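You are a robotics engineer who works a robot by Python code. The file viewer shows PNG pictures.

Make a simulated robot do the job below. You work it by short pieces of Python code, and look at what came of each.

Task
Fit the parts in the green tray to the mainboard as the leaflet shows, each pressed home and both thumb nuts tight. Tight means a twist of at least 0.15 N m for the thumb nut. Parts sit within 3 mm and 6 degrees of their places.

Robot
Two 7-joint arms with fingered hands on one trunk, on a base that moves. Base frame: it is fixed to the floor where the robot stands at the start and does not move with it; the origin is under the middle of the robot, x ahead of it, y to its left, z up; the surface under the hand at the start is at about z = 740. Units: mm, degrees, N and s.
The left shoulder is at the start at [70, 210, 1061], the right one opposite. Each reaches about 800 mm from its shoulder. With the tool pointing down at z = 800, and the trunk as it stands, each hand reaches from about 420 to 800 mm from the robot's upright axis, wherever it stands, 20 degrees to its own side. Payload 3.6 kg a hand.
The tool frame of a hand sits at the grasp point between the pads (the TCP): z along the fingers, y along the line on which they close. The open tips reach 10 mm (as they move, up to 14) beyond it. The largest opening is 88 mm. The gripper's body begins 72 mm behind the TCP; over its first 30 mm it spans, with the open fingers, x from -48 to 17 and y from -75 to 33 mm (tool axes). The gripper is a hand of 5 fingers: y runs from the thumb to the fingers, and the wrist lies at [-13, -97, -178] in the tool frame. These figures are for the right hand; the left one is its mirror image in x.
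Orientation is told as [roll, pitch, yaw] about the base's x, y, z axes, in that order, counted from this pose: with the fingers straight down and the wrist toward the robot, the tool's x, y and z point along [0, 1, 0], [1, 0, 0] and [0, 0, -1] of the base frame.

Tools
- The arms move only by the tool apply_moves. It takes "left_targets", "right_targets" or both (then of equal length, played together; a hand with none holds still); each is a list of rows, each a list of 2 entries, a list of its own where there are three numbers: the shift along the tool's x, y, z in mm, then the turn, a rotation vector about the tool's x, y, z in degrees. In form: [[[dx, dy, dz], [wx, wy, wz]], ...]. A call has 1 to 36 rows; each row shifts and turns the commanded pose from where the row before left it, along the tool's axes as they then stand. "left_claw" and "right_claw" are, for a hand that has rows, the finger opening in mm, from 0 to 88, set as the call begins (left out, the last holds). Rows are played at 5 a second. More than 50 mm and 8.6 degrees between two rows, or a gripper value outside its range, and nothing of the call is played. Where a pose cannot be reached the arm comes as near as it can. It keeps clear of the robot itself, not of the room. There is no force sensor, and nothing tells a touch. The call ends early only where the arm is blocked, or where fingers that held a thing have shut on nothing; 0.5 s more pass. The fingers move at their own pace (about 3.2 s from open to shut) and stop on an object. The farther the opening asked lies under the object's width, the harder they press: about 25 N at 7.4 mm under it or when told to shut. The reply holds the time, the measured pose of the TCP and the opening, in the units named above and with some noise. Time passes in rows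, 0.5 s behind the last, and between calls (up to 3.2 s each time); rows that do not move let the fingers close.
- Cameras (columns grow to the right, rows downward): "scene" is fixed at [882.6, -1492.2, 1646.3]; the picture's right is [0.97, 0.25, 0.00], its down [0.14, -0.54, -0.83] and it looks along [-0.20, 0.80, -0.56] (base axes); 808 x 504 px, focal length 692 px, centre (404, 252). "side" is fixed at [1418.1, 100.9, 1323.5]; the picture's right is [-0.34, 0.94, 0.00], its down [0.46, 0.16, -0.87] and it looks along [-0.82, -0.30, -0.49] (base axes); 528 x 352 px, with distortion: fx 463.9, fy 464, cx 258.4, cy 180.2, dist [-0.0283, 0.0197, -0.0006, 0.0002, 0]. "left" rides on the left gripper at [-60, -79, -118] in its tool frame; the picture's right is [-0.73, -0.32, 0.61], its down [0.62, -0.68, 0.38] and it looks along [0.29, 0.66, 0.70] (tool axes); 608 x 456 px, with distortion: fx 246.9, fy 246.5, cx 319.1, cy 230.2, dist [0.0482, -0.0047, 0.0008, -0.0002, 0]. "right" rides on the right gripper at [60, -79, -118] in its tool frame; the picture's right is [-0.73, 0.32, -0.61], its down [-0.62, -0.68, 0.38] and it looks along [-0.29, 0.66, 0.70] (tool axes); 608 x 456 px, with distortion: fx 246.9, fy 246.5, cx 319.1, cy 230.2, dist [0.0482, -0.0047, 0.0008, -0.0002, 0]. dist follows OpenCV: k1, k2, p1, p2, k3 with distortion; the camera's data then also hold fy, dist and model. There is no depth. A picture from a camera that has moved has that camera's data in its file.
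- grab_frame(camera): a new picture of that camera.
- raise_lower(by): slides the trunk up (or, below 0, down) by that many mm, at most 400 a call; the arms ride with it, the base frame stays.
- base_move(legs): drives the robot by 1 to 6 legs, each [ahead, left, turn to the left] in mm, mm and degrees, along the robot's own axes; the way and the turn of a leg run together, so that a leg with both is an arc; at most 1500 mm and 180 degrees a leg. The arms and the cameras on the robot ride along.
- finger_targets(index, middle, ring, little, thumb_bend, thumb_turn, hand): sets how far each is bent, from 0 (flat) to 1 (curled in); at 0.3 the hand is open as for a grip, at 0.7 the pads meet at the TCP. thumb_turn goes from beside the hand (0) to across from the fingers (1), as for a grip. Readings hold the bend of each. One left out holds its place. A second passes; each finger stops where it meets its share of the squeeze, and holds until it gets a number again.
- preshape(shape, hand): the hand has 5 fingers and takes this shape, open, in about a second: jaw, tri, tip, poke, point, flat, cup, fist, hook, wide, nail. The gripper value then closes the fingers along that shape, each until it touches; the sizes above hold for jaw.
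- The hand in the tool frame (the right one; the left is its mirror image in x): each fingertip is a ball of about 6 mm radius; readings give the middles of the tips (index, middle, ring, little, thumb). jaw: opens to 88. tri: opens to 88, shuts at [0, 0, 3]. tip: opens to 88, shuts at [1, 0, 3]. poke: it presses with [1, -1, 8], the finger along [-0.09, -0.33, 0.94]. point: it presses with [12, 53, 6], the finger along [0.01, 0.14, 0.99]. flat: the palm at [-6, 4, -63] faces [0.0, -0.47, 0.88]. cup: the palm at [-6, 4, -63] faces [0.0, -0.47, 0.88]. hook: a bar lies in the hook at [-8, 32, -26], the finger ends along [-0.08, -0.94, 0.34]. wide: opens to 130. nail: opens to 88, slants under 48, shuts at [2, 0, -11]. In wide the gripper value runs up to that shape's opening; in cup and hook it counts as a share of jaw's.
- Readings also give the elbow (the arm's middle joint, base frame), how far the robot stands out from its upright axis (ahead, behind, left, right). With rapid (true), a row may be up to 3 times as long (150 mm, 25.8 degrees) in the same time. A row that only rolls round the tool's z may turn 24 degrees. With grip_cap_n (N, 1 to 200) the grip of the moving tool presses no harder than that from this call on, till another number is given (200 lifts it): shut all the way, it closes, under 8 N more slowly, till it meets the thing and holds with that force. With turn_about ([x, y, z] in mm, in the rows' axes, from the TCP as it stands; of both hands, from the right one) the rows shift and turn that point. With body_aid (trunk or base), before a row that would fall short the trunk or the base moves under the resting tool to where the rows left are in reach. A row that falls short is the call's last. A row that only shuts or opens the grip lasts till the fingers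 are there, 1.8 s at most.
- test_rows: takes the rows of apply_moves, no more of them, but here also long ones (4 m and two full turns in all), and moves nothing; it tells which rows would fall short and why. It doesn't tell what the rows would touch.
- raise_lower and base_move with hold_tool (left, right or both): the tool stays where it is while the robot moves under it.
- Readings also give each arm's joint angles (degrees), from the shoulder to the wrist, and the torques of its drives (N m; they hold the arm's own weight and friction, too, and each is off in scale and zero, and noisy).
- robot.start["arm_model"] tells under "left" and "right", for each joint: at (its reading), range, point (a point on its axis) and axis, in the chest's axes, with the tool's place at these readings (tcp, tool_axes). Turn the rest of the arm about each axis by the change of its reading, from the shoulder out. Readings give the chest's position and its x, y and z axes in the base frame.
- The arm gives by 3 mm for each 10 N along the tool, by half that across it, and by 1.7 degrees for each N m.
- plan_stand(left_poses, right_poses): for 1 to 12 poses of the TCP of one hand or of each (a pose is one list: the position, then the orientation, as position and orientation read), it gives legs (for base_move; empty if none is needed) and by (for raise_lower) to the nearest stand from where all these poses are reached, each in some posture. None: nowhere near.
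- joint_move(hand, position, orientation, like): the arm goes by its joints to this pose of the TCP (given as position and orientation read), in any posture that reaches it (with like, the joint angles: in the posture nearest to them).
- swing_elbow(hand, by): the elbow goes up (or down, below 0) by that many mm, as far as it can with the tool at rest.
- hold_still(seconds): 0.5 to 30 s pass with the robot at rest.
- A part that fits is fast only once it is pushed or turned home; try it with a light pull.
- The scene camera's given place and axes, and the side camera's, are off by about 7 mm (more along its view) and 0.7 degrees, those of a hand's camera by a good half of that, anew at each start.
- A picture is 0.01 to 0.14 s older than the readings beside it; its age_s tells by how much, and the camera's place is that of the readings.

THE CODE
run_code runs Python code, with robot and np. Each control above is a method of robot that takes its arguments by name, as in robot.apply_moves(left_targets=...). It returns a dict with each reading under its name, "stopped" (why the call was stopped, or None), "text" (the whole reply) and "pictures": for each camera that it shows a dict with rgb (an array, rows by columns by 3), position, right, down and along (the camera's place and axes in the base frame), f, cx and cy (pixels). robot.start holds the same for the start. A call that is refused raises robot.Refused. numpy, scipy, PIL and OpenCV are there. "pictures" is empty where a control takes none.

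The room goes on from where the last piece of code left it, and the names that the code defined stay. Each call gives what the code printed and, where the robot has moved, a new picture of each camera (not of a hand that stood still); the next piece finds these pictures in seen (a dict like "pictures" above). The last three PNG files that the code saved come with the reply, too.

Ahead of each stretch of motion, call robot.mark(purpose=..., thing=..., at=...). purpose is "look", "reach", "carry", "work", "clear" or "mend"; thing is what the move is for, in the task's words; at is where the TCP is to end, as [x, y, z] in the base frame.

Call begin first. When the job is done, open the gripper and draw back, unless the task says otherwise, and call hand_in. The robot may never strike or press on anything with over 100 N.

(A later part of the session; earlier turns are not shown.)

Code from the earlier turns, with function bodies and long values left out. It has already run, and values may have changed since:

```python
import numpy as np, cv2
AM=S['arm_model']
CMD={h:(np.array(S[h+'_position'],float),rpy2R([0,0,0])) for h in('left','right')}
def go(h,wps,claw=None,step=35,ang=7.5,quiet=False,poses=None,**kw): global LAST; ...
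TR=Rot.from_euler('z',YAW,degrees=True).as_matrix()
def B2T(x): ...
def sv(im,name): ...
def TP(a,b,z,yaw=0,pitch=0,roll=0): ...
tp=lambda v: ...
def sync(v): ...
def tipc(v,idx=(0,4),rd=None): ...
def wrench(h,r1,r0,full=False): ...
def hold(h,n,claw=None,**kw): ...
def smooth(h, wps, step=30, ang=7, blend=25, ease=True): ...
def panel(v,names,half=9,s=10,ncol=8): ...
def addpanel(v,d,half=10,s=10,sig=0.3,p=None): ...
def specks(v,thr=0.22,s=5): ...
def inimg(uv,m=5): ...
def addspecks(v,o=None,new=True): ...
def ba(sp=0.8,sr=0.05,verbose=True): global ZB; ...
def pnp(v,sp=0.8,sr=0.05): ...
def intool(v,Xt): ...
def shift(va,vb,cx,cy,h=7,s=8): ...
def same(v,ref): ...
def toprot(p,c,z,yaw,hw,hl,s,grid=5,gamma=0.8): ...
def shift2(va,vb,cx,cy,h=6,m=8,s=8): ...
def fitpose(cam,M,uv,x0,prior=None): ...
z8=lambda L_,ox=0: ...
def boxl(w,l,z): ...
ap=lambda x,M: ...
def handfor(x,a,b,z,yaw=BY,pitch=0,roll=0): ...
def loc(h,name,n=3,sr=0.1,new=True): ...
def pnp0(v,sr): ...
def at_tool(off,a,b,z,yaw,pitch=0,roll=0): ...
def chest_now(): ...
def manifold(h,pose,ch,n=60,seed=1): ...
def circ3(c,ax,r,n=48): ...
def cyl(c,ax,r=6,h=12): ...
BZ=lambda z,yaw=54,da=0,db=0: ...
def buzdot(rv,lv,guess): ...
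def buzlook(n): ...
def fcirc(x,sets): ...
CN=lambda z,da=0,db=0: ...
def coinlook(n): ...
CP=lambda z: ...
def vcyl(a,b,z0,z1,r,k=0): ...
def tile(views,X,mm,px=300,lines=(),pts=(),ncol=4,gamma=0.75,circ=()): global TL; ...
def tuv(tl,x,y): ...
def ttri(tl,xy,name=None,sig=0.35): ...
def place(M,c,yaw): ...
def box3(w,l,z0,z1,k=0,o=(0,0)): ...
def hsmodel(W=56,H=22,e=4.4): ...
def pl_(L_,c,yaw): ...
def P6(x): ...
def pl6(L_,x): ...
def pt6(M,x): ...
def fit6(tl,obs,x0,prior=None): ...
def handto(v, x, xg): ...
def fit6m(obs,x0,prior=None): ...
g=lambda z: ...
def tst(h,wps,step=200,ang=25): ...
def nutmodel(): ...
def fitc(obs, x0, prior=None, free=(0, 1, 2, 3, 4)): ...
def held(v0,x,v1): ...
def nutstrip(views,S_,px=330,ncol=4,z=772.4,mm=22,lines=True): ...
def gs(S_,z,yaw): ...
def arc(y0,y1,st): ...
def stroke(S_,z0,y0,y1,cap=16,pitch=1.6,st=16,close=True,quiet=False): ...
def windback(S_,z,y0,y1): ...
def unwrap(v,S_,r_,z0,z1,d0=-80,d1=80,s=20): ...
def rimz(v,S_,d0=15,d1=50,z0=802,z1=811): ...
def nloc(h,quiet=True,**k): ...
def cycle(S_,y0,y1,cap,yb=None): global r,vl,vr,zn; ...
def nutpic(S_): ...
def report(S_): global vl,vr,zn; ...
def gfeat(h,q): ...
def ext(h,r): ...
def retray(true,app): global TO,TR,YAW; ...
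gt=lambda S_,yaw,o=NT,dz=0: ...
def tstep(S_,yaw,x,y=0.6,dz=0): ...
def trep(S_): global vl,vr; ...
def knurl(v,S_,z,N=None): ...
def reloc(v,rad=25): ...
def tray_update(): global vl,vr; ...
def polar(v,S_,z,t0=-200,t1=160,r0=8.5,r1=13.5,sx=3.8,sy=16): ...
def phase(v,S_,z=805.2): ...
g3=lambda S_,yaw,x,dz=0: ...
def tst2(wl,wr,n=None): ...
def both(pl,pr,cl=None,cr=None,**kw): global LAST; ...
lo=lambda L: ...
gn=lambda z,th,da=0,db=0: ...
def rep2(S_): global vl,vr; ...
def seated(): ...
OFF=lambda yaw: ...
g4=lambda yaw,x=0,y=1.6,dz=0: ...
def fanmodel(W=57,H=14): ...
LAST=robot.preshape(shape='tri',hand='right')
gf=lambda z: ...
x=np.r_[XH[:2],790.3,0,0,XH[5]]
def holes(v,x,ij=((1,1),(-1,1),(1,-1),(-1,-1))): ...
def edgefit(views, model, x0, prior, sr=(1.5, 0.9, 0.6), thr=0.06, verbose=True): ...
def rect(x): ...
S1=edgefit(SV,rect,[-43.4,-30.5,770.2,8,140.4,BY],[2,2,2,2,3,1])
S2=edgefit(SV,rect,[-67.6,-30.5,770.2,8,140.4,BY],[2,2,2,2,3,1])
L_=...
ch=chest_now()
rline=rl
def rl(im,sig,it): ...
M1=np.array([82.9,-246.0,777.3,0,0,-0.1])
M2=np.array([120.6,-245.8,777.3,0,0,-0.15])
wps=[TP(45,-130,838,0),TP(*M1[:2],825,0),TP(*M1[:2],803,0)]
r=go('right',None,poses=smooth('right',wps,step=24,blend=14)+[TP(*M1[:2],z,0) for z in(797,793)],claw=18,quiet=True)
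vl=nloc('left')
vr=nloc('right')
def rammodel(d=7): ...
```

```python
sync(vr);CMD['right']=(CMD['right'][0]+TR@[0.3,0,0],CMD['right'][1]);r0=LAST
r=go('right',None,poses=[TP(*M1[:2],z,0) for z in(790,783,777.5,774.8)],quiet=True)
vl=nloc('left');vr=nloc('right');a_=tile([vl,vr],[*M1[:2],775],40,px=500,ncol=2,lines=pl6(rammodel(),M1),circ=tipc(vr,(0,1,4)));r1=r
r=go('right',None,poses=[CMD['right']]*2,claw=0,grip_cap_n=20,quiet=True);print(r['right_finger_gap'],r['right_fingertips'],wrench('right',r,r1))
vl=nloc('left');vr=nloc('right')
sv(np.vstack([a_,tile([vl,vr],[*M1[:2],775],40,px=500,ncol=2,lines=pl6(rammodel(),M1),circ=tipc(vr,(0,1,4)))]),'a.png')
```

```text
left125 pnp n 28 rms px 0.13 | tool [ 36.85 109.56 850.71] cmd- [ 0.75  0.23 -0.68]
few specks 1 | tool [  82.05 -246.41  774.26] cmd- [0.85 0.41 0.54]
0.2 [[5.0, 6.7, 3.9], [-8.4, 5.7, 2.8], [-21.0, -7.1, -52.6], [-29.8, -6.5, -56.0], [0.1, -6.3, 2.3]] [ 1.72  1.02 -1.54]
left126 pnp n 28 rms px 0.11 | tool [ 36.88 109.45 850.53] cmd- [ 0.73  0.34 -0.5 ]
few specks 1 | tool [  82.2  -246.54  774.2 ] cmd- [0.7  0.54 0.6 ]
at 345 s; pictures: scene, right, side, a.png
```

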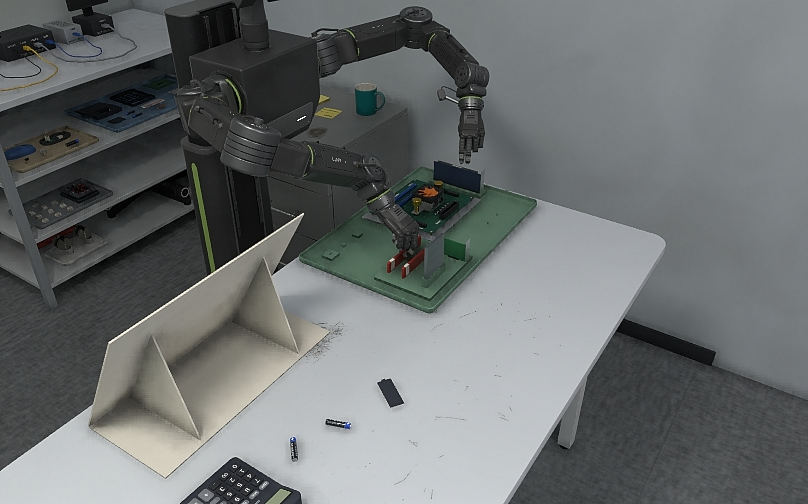

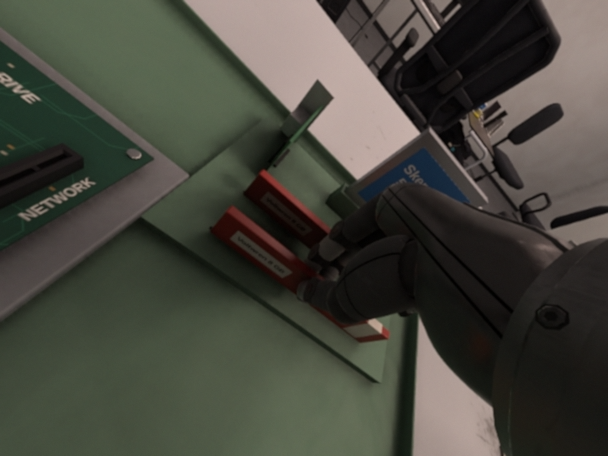

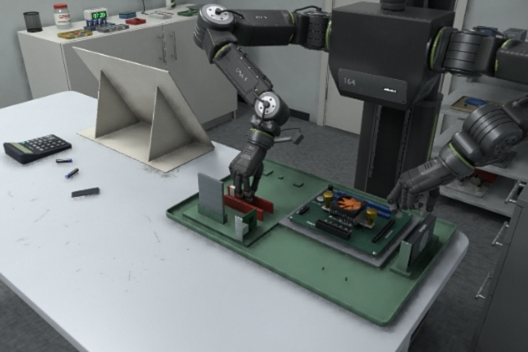

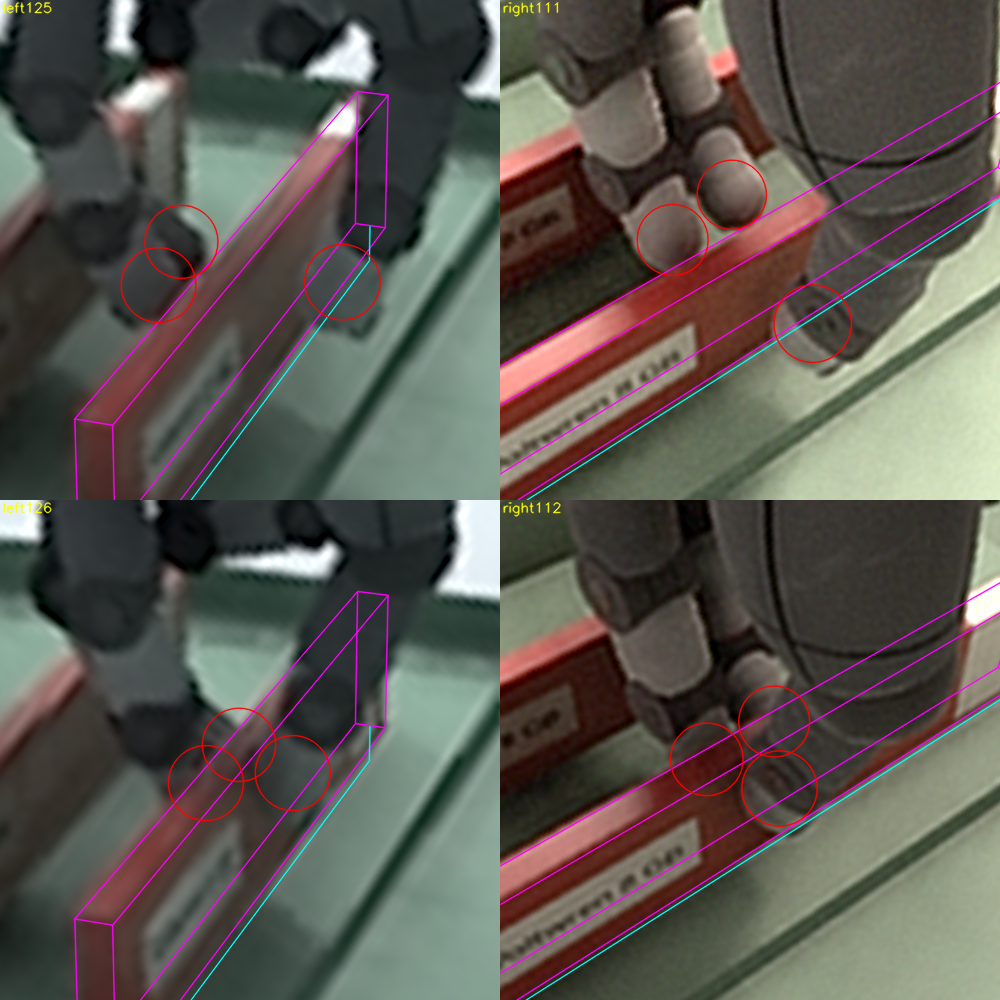

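```python
robot.mark(purpose='carry',thing='memory module',at=TP(*S1[:2],794,0)[0].round(0).tolist())
r=go('right',None,poses=[TP(*M1[:2],z,0) for z in(777,782,790)],quiet=True);print(r['right_finger_gap'],wrench('right',r,r1))
vl=nloc('left');vr=nloc('right');x=M1+[0,0,15.2,0,0,0]
print(shift2('right112',vr,262,255,12))
sv(np.vstack([tile([vl,vr],[*M1[:2],780],75,px=600,ncol=2,lines=pl6(rammodel(),x)),tile([vl,vr],[*M1[:2],780],75,px=600,ncol=2)]),'a.png');TA=TL
```

```text
0.2 [ 1.86  0.96 -2.4 ]
left127 pnp n 28 rms px 0.14 | tool [ 36.8  109.53 850.62] cmd- [ 0.81  0.25 -0.59]
few specks 1 | tool [  81.56 -245.94  789.31] cmd- [ 1.34 -0.06  0.69]
(array([ 0.75, -0.25]), 0.964)
at 346 s; pictures: scene, right, side, a.png
```

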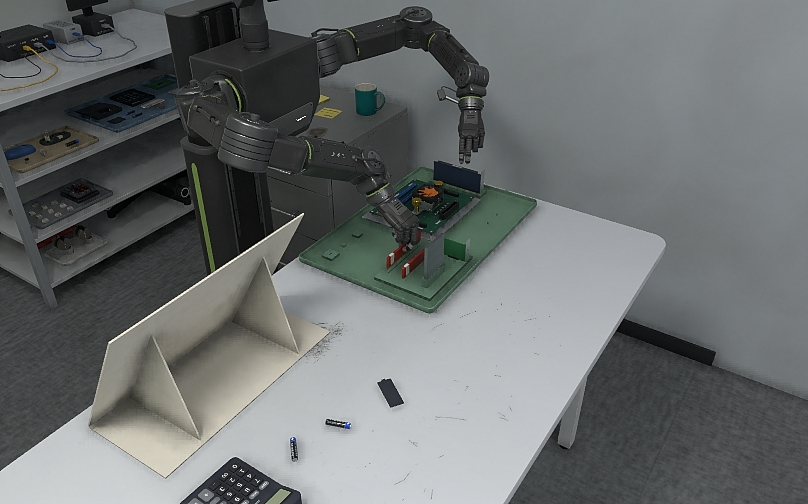

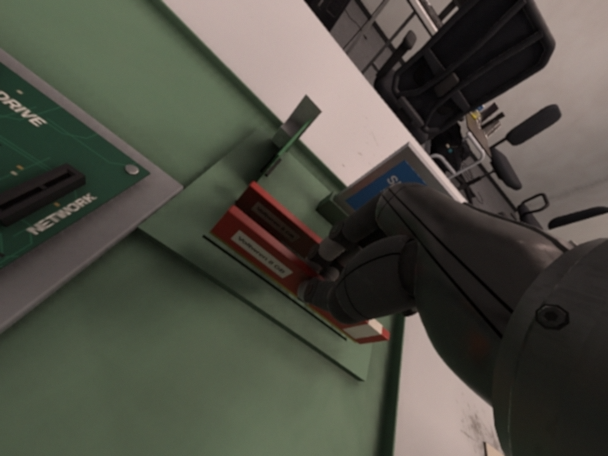

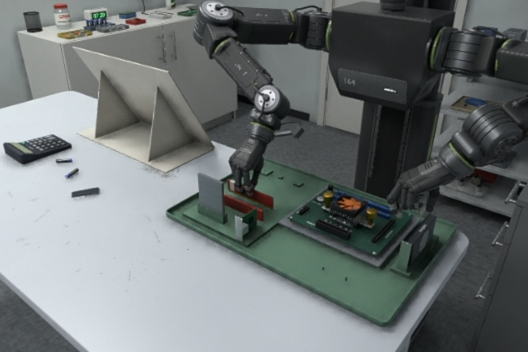

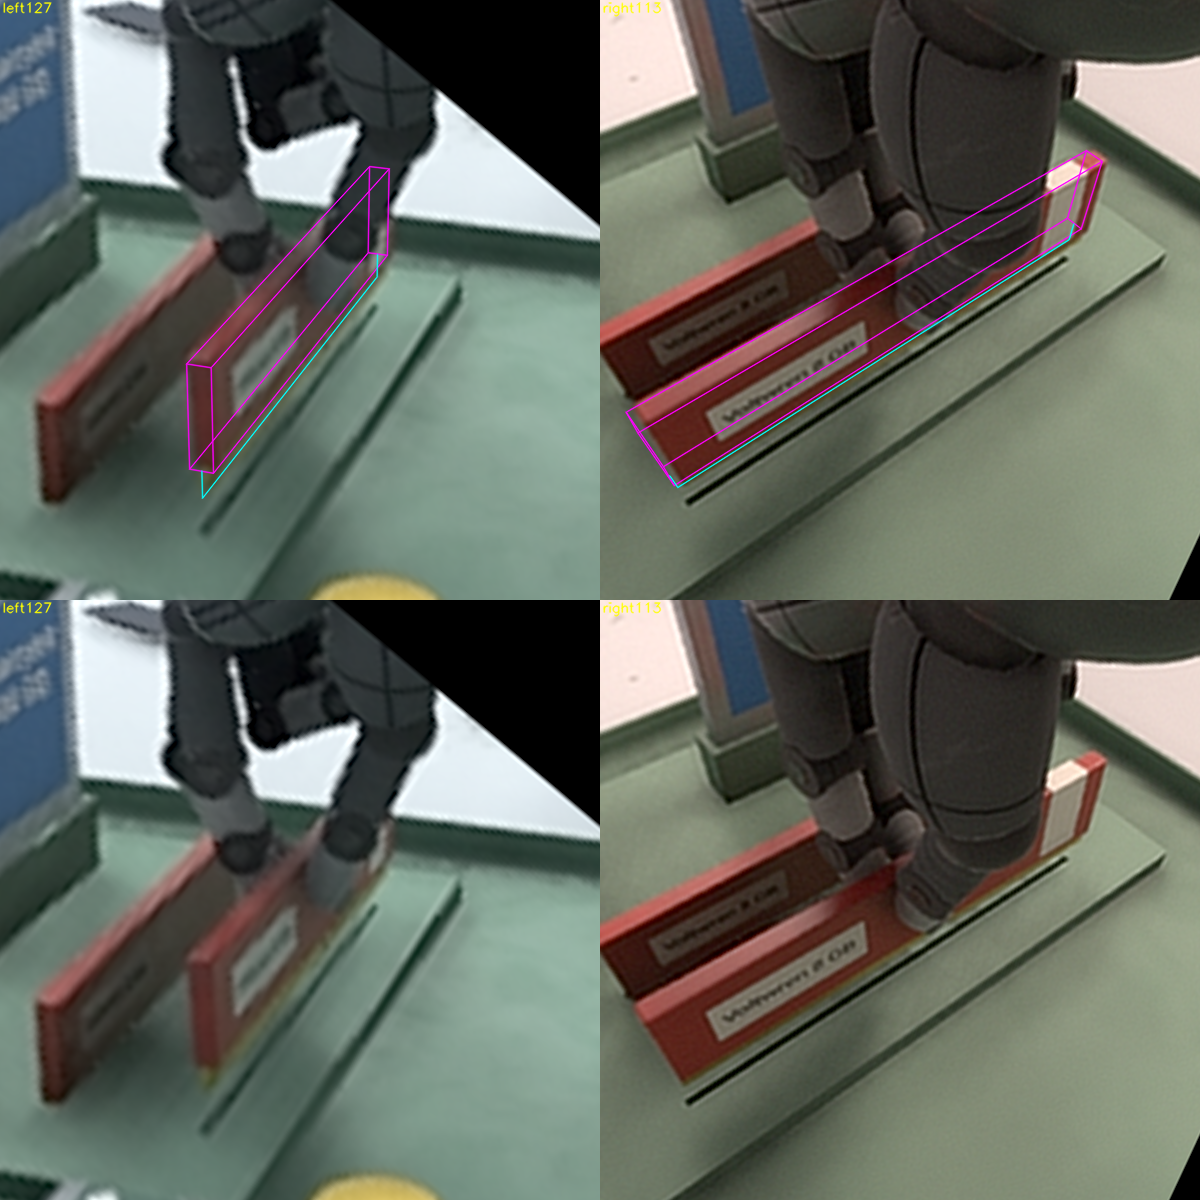

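```python
wps=[TP(70,-244,818,0),TP(-38,-205,826,0),TP(S1[0]-1,S1[1],826,-0.1),TP(S1[0],S1[1],810,-0.1)]
r=go('right',None,poses=smooth('right',wps,step=22,blend=16)+[TP(*S1[:2],z,-0.1) for z in(806,804)],quiet=True);print(r['right_joint angles'],r['chest position'])
vl=nloc('left');vr=nloc('right');x=held('right113',M1+[0,0,15,0,0,0],vr);print(x)
sv(np.vstack([tile([vl,vr],[*S1[:2],788],78,px=750,ncol=2,lines=pl6(rammodel(5),x)),tile([vl,vr],[*S1[:2],788],78,px=750,ncol=2)]),'a.png');TA=TL
```

```text
[102.4, -9.0, -113.0, 106.2, 60.5, -80.3, 122.5] [96.8, 24.2, 1058.8]
left128 pnp n 21 rms px 0.15 | tool [ 36.9  109.6  850.47] cmd- [ 0.71  0.18 -0.43]
right114 pnp n 5 rms px 0.09 | tool [-45.68 -30.5  803.45] cmd- [2.18 0.17 0.55]
[-44.34 -30.57 806.45   0.01   0.03  -0.08]
at 351 s; pictures: scene, right, side, a.png
```

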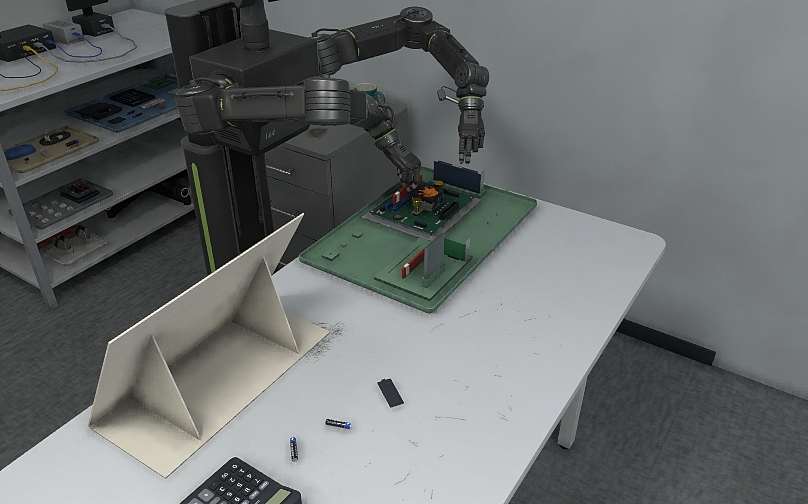

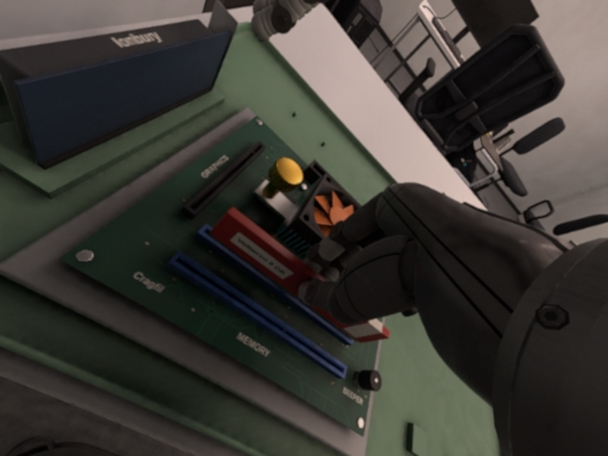

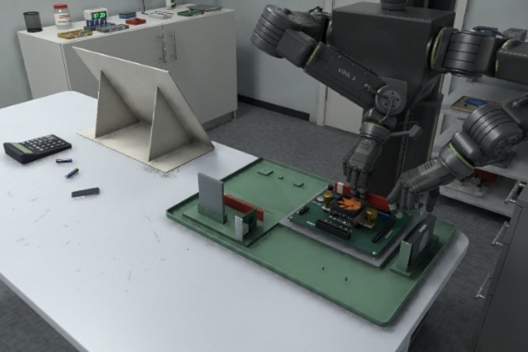

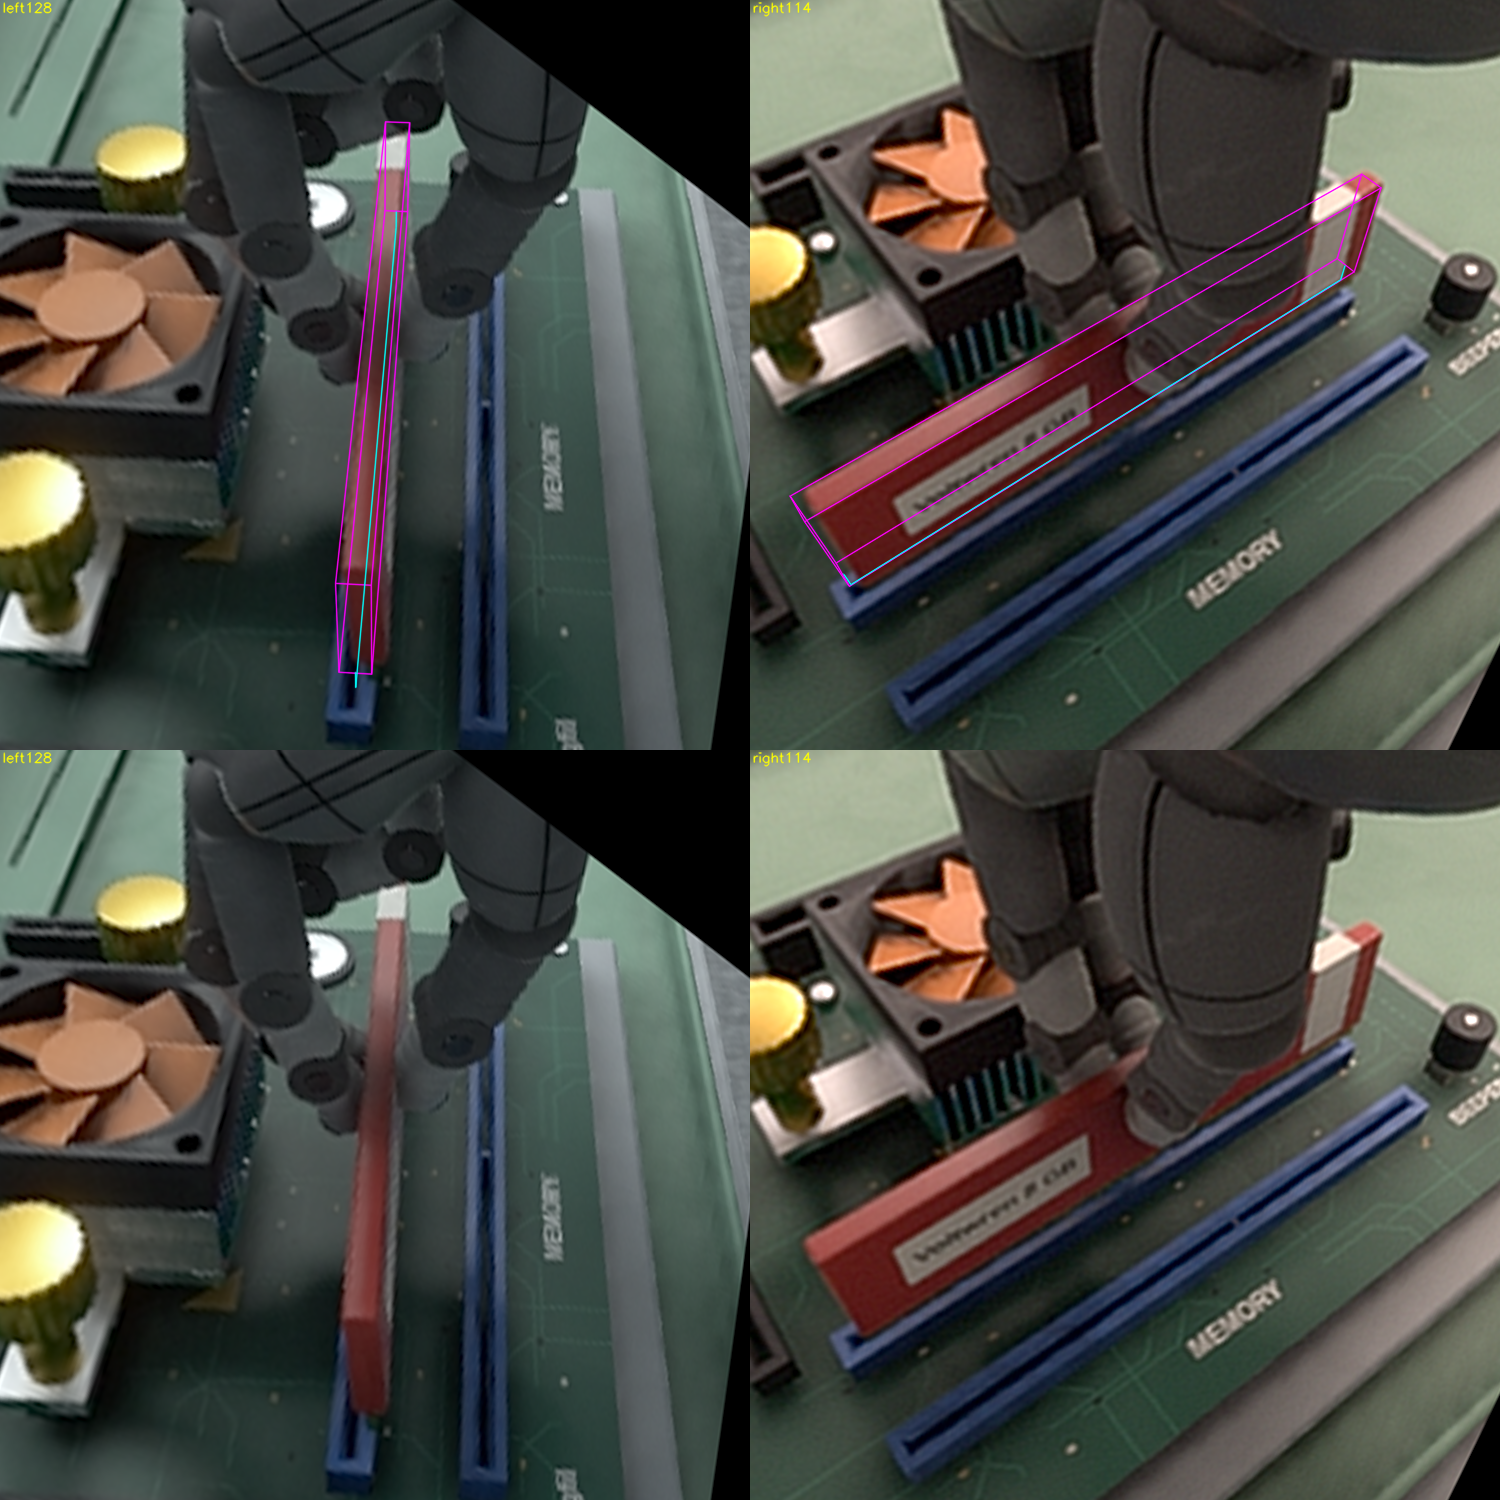

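```python
import inspect
print(CMD)
print(S1,S2,M2)
print(rammodel(5))
```

```text
{'left': (array([634.86, 128.48, 850.03]), array([[ 0.98,  0.2 , -0.  ],
       [ 0.2 , -0.98, -0.01],
       [-0.  ,  0.  , -1.  ]])), 'right': (array([513.46,  21.37, 804.  ]), array([[ 0.32,  0.95,  0.  ],
       [ 0.95, -0.32,  0.  ],
       [ 0.  ,  0.  , -1.  ]]))}
[-43.5  -30.33 770.11   8.27 139.89  -0.22] [-67.49 -30.23 770.06   8.22 139.83  -0.21] [ 120.6  -245.8   777.3     0.      0.     -0.15]
[(array([[ -2.85,  66.5 , -26.  ],
       [ -2.85, -66.5 , -26.  ],
       [  2.85, -66.5 , -26.  ],
       [  2.85,  66.5 , -26.  ],
       [ -2.85,  66.5 , -26.  ]]), 0), (array([[ -2.85,  66.5 ,   0.  ],
       [ -2.85, -66.5 ,   0.  ],
       [  2.85, -66.5 ,   0.  ],
       [  2.85,  66.5 ,   0.  ],
       [ -2.85,  66.5 ,   0.  ]]), 0), (array([[ -2.85,  66.5 , -26.  ],
       [ -2.85,  66.5 ,   0.  ]]), 0), (array([[ -2.85, -66.5 , -26.  ],
       [ -2.85, -66.5 ,   0.  ]]), 0), (array([[  2.85, -66.5 , -26.  ],
       [  2.85, -66.5 ,   0.  ]]), 0), (array([[  2.85,  66.5 , -26.  ],
       [  2.85,  66.5 ,   0.  ]]), 0), (array([[  0. ,  66.3, -26. ],
       [  0. ,  66.3, -31. ],
       [  0. , -66.3, -31. ],
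       [  0. , -66.3, -26. ]]), 1)]
at 351 s; pictures: none, as the robot has not moved
```

```python
x0=np.array([-44.34,-30.57,806.45,0,0,-0.08])
obs=[((2.85,66.5,0),(343,566)),((-2.85,66.5,0),(376,567)),((2.85,66.5,-26),(354,660)),((-2.85,66.5,-26),(386,663)),((0,66.3,-31),(373,677)),((2.85,-66.5,0),(378,137)),((-2.85,-66.5,0),(406,137)),
((2.85,66.5,0),(804,492)),((-2.85,66.5,0),(820,513)),((-2.85,66.5,-26),(866,588)),((2.85,-66.5,0),(1363,173)),((-2.85,-66.5,0),(1383,183)),((-2.85,-66.5,-26),(1358,272))]
xm=fit6(TA,obs,x0)
L=pl6(rammodel(5),xm)+[rline(S1,2),rline(S2,2)]
sv(tile(['left128','right114'],[*S1[:2],788],78,px=750,ncol=2,lines=L),'a')
```

```text
pose [-43.86 -33.27 805.13   1.63   3.8    1.19] +- [0.09 0.09 0.13 0.09 0.28 0.06] res px [0.6 0.4 0.3 0.4 0.2 2.7 2.2 1.  0.5 0.4 1.6 2.1 1.4]
Traceback (most recent call last):
  File "code169", line 6, in <module>
    sv(tile(['left128','right114'],[*S1[:2],788],78,px=750,ncol=2,lines=L),'a')
    ~~^^^^^^^^^^^^^^^^^^^^^^^^^^^^^^^^^^^^^^^^^^^^^^^^^^^^^^^^^^^^^^^^^^^^^^^^^
  File "code8", line 22, in sv
    def sv(im,name): Image.fromarray(im).save(name)
                     ~~~~~~~~~~~~~~~~~~~~~~~~^^^^^^
ValueError: unknown file extension:
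at 351 s; pictures: none, as the robot has not moved
```

```python
sv(tile(['left128','right114'],[*S1[:2],788],78,px=750,ncol=2,lines=L),'a.png')
TA2=TL
im=np.vstack([tile(['left128','right114'],[-44,33,788],24,px=600,ncol=2,lines=L),tile(['left128','right114'],[-44,-97,788],24,px=600,ncol=2,lines=L)]);sv(im,'b.png')
```

```text
at 351 s; pictures: a.png, b.png
```

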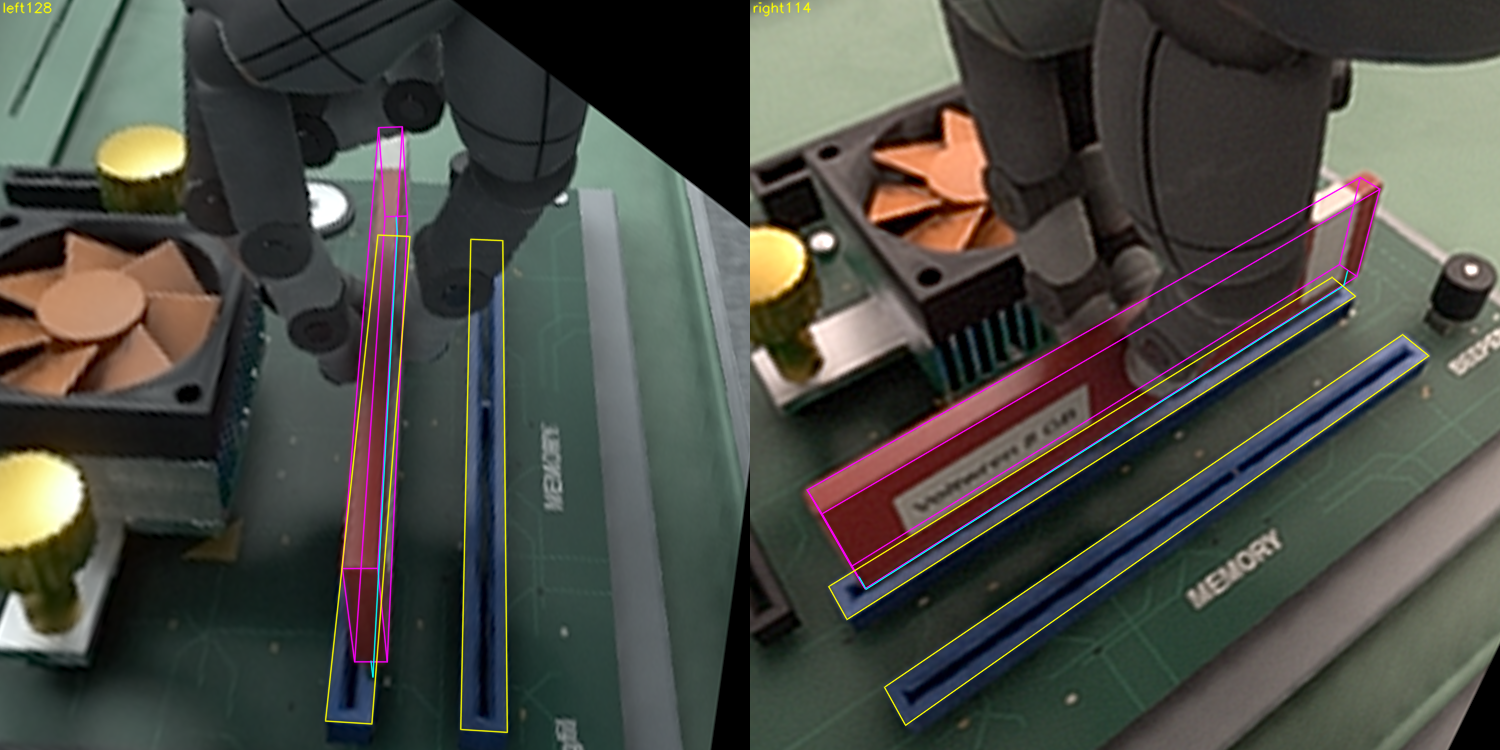

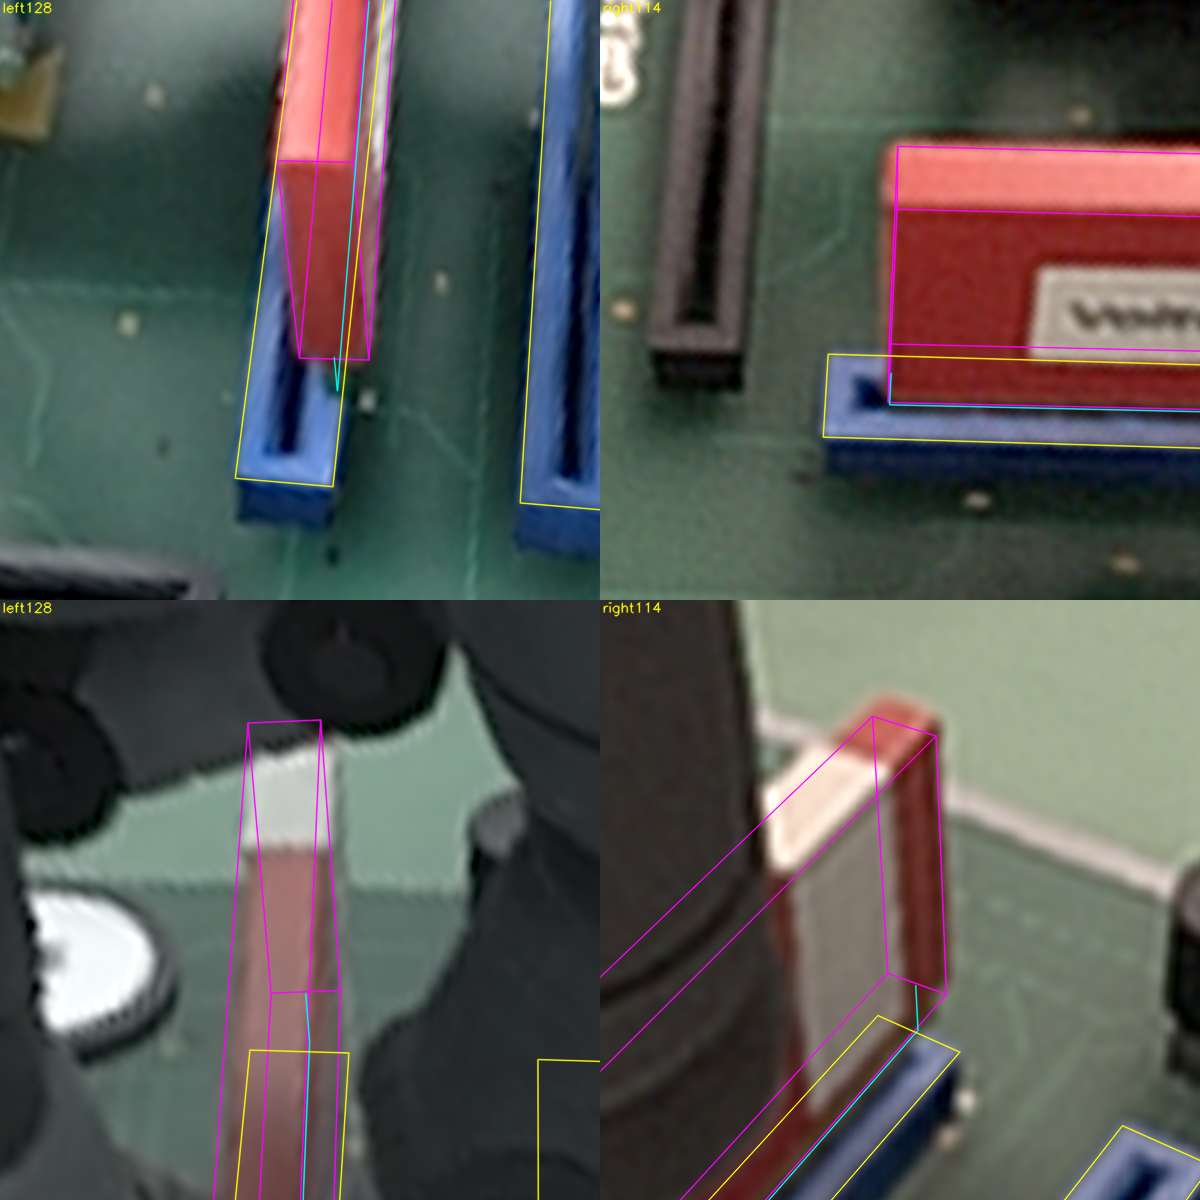

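```python
src=inspect.getsource(edgefit).replace("def edgefit(views,model,x0,prior,","def edgefit2(views,model,x0,prior,vis=None,").replace("for k,(P,Q) in enumerate(model(x)):\n","for k,(P,Q) in enumerate(model(x)):\n                if vis is not None and k not in vis[v]: continue\n").replace("    return x","    if verbose:print('  sd',np.sqrt(np.diag(np.linalg.inv(r_.jac.T@r_.jac))).round(2))\n    return x")
exec(src)
def ramseg(x,W=2.85,Lh=66.5,H=26):
    if len(x)>6: W,Lh,H=x[6:9]
    S=[((W,Lh,0),(W,20,0)),((-W,Lh,0),(-W,20,0)),((W,Lh,0),(-W,Lh,0)),((W,Lh,0),(W,Lh,-H)),((-W,Lh,0),(-W,Lh,-H)),((W,Lh,-H),(-W,Lh,-H)),
       ((-W,Lh,-H),(-W,15,-H)),((-W,15,-H),(-W,-Lh,-H)),((W,-15,0),(W,-50,0)),((-W,-15,0),(-W,-50,0)),((-W,-Lh,0),(-W,-Lh,-H)),((W,-Lh,0),(-W,-Lh,0)),((W,-48,0),(W,-Lh,0)),((-W,-42,0),(-W,-Lh,0))]
    return [tuple(pt6(s,x[:6])) for s in S]
obs2=[o for o in obs if o[1] not in [(378,137),(406,137)]]
xm=fit6(TA,obs2,x0)
VIS=lambda vl,vr:{vl:[0,1,2,3,4,5,8,9],vr:[0,1,2,4,6,7,10,11,12,13]}
xm1=edgefit2(['left128','right114'],ramseg,xm,[5]*6,vis=VIS('left128','right114'))
xm2=edgefit2(['left128','right114'],ramseg,np.r_[xm1,2.85,66.5,26],[5]*6+[.3,.3,.5],vis=VIS('left128','right114'))
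xm=xm2[:6]
L=pl6(rammodel(5),xm)+[rline(S1,2),rline(S2,2)]
im=np.vstack([tile(['left128','right114'],[-44,33,788],24,px=600,ncol=2,lines=L),tile(['left128','right114'],[-44,-97,788],24,px=600,ncol=2,lines=L)]);sv(im,'b.png')
print(pt6([[0,66.3,-31],[0,-66.3,-31]],xm))
print(intool('right114',xm[:3]))
print(LAST['text'])
```

```text
pose [-44.12 -33.05 806.08   0.98   3.61   0.99] +- [0.11 0.1  0.15 0.1  0.29 0.08] res px [0.6 0.6 0.1 0.6 0.3 0.7 0.3 0.5 0.3 0.4 0.4]
edgefit [-44.02 -32.69 806.21   1.26   5.22   1.08] n 127 med px 0.30
  sd [0.05 0.08 0.1  0.09 0.3  0.05]
edgefit [-44.09 -32.69 806.31   1.16   4.73   0.96   2.9   66.14  27.83] n 147 med px 0.27
  sd [0.07 0.16 0.12 0.12 0.32 0.07 0.03 0.15 0.27]
[[-47.66  34.18 776.76]
 [-45.65 -98.38 774.08]]
[-2.19  1.59 -2.85]
t: 350.7
left_position: [634.5, 128.3, 851.7]
left_orientation: [-0.1, -0.4, -78.2]
left_finger_gap: 33.2
left_shape: tri
left_bend: [0.56, 0.55, 0.95, 0.96, 0.55, 1.0]
left_fingertips: [[-7.1, 22.1, 2.8], [8.1, 21.5, 2.9], [20.6, -6.4, -46.5], [30.6, -7.0, -52.5], [0.0, -22.9, 2.3]]
left_joint angles: [108.0, 72.9, -116.6, 107.9, 113.4, -47.0, -36.2]
left_joint torques: [10.44, -3.42, 6.3, -0.21, 0.35, 0.41, -0.15]
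left_elbow: [424.3, 433.9, 1080.1]
right_position: [511.6, 21.7, 803.9]
right_orientation: [0.0, -0.2, -18.2]
right_finger_gap: 0.2
right_shape: tri
right_bend: [0.69, 0.7, 1.0, 1.0, 0.69, 1.0]
right_fingertips: [[5.0, 6.7, 3.9], [-8.4, 5.5, 2.7], [-21.3, -2.7, -55.0], [-30.9, -5.4, -58.7], [-0.9, -7.2, 1.3]]
right_joint angles: [102.4, -9.0, -113.0, 106.2, 60.5, -80.3, 122.5]
right_joint torques: [11.27, 2.04, 4.41, -0.26, -0.38, -0.15, 0.0]
right_elbow: [396.6, -222.7, 1110.3]
right joints allow a turn about the tool's z of: [20.0, -80.0]
trunk travel left (down, up): [-594.0, 346.0]
robot x, y, heading: [98.8, 25.3, -18.6]
stands out: [534.0, 267.0, 568.0, 269.0]
chest position: [96.8, 24.2, 1058.8]
chest axes: [[0.9479, -0.3186, -0.0026], [0.3186, 0.9479, -0.0019], [0.0031, 0.0009, 1.0]]
at 351 s; pictures: b.png
```

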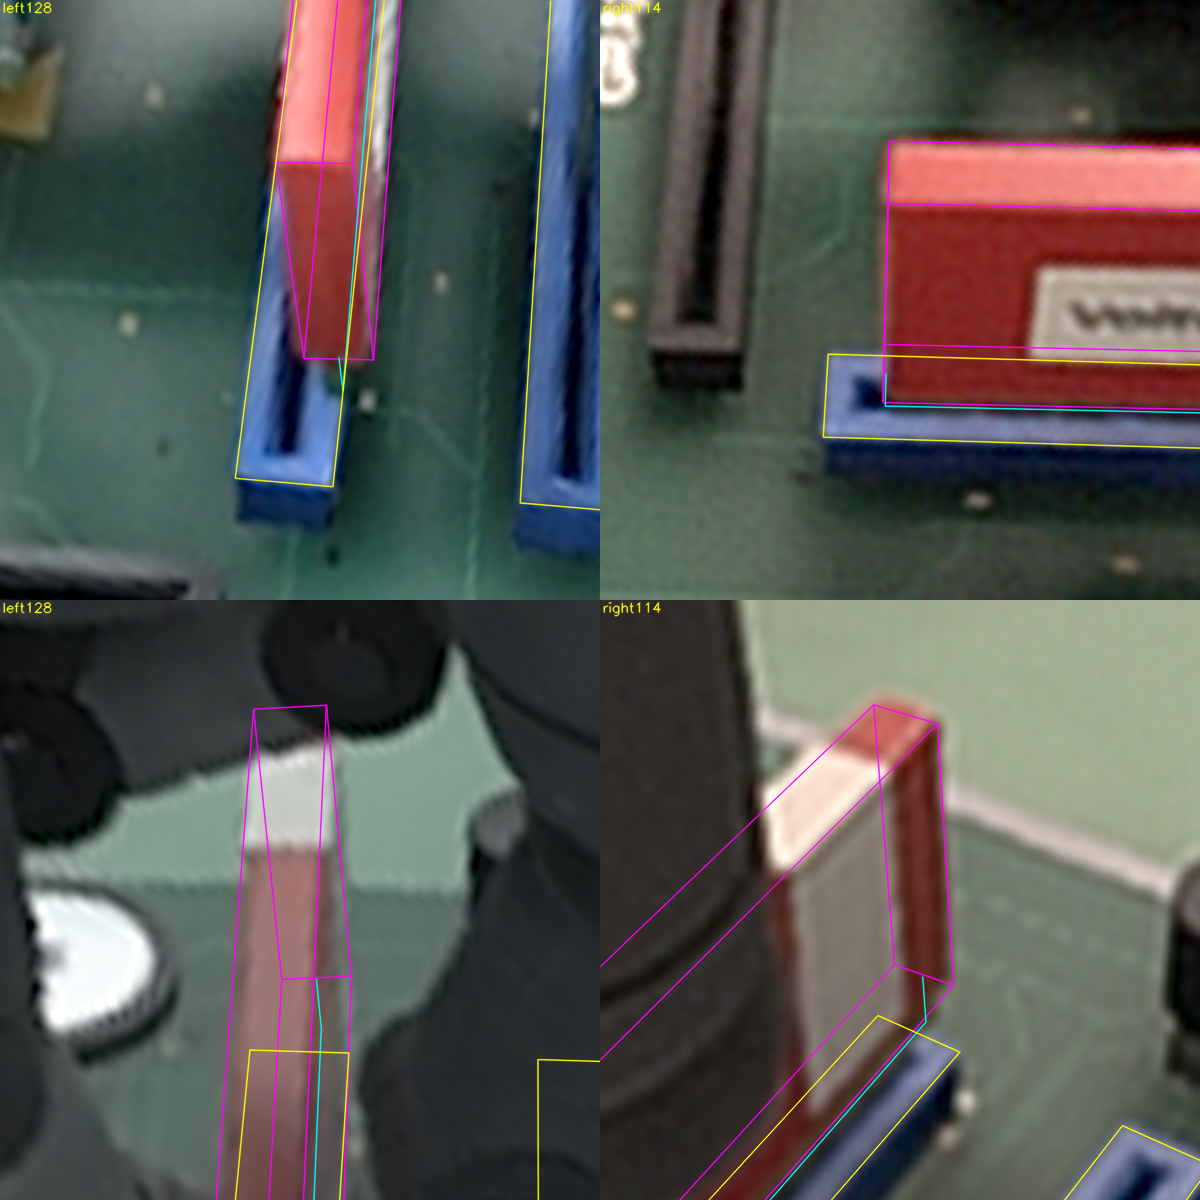

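```python
xm=np.array([-44.1,-32.75,806.25,1.1,4.2,0.98])
sync('right114')
G=handto('right114',xm,[S1[0],S1[1],804.5,0,0,-0.22])
print(B2T(G[0]))
tst('right',[G])
robot.mark(purpose='carry',thing='first memory module',at=[float(x) for x in G[0]])
r=go('right',[G],step=2,ang=1.5)
robot.hold_still(seconds=0.5)
vr=nloc('right');vl=nloc('left')
xp=held('right114',xm,vr);print(xp.round(2))
xm1=edgefit2([vl,vr],ramseg,np.r_[xp,2.9,66.3,26.8],[5]*6+[.05,.2,.3],vis=VIS(vl,vr))
L=pl6(rammodel(5),xm1[:6])+[rline(S1,2),rline(S2,2)]
sv(tile([vl,vr],[*S1[:2],788],78,px=750,ncol=2,lines=L),'a.png');TA=TL
im=np.vstack([tile([vl,vr],[-44,33,785],24,px=600,ncol=2,lines=L),tile([vl,vr],[-44,-97,785],24,px=600,ncol=2,lines=L)]);sv(im,'b.png')
print(pt6([[0,66.3,-31],[0,-66.3,-31]],xm1[:6]))
```

```text
[-44.82 -28.11 801.55]
1 rows: every row is in reach
t 351.7 stopped None
right pos [513.6, 23.8, 800.6] ori [-1.0, -4.3, -19.3] gap 0.2 | cmd [512.9  23.9 801.6] [ -1.1  -4.4 -19.3]
   q [104.7, -12.7, -115.8, 105.8, 60.0, -81.3, 127.1] tau [10.83, 2.38, 4.14, -0.86, -0.37, -0.26, 0.01]
   tips [[5.0, 6.7, 3.9], [-8.4, 5.5, 2.7], [-21.3, -2.7, -55.0], [-30.9, -5.4, -58.7], [-0.9, -7.2, 1.3]]
right115 pnp n 4 rms px 0.05 | tool [-44.92 -28.21 800.91] cmd- [0.1  0.09 0.65]
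left129 pnp n 24 rms px 0.14 | tool [ 36.92 109.55 850.51] cmd- [ 0.69  0.23 -0.48]
[-43.59 -30.43 803.85   0.09   0.11  -0.22]
edgefit [-43.7  -30.26 804.1    0.15   0.23  -0.2    2.96  66.22  26.84] n 150 med px 0.25
  sd [0.07 0.16 0.12 0.13 0.24 0.09 0.03 0.14 0.18]
[[-43.59  36.12 773.28]
 [-44.05 -96.48 772.93]]
at 352 s; pictures: scene, right, side, a.png, b.png
```

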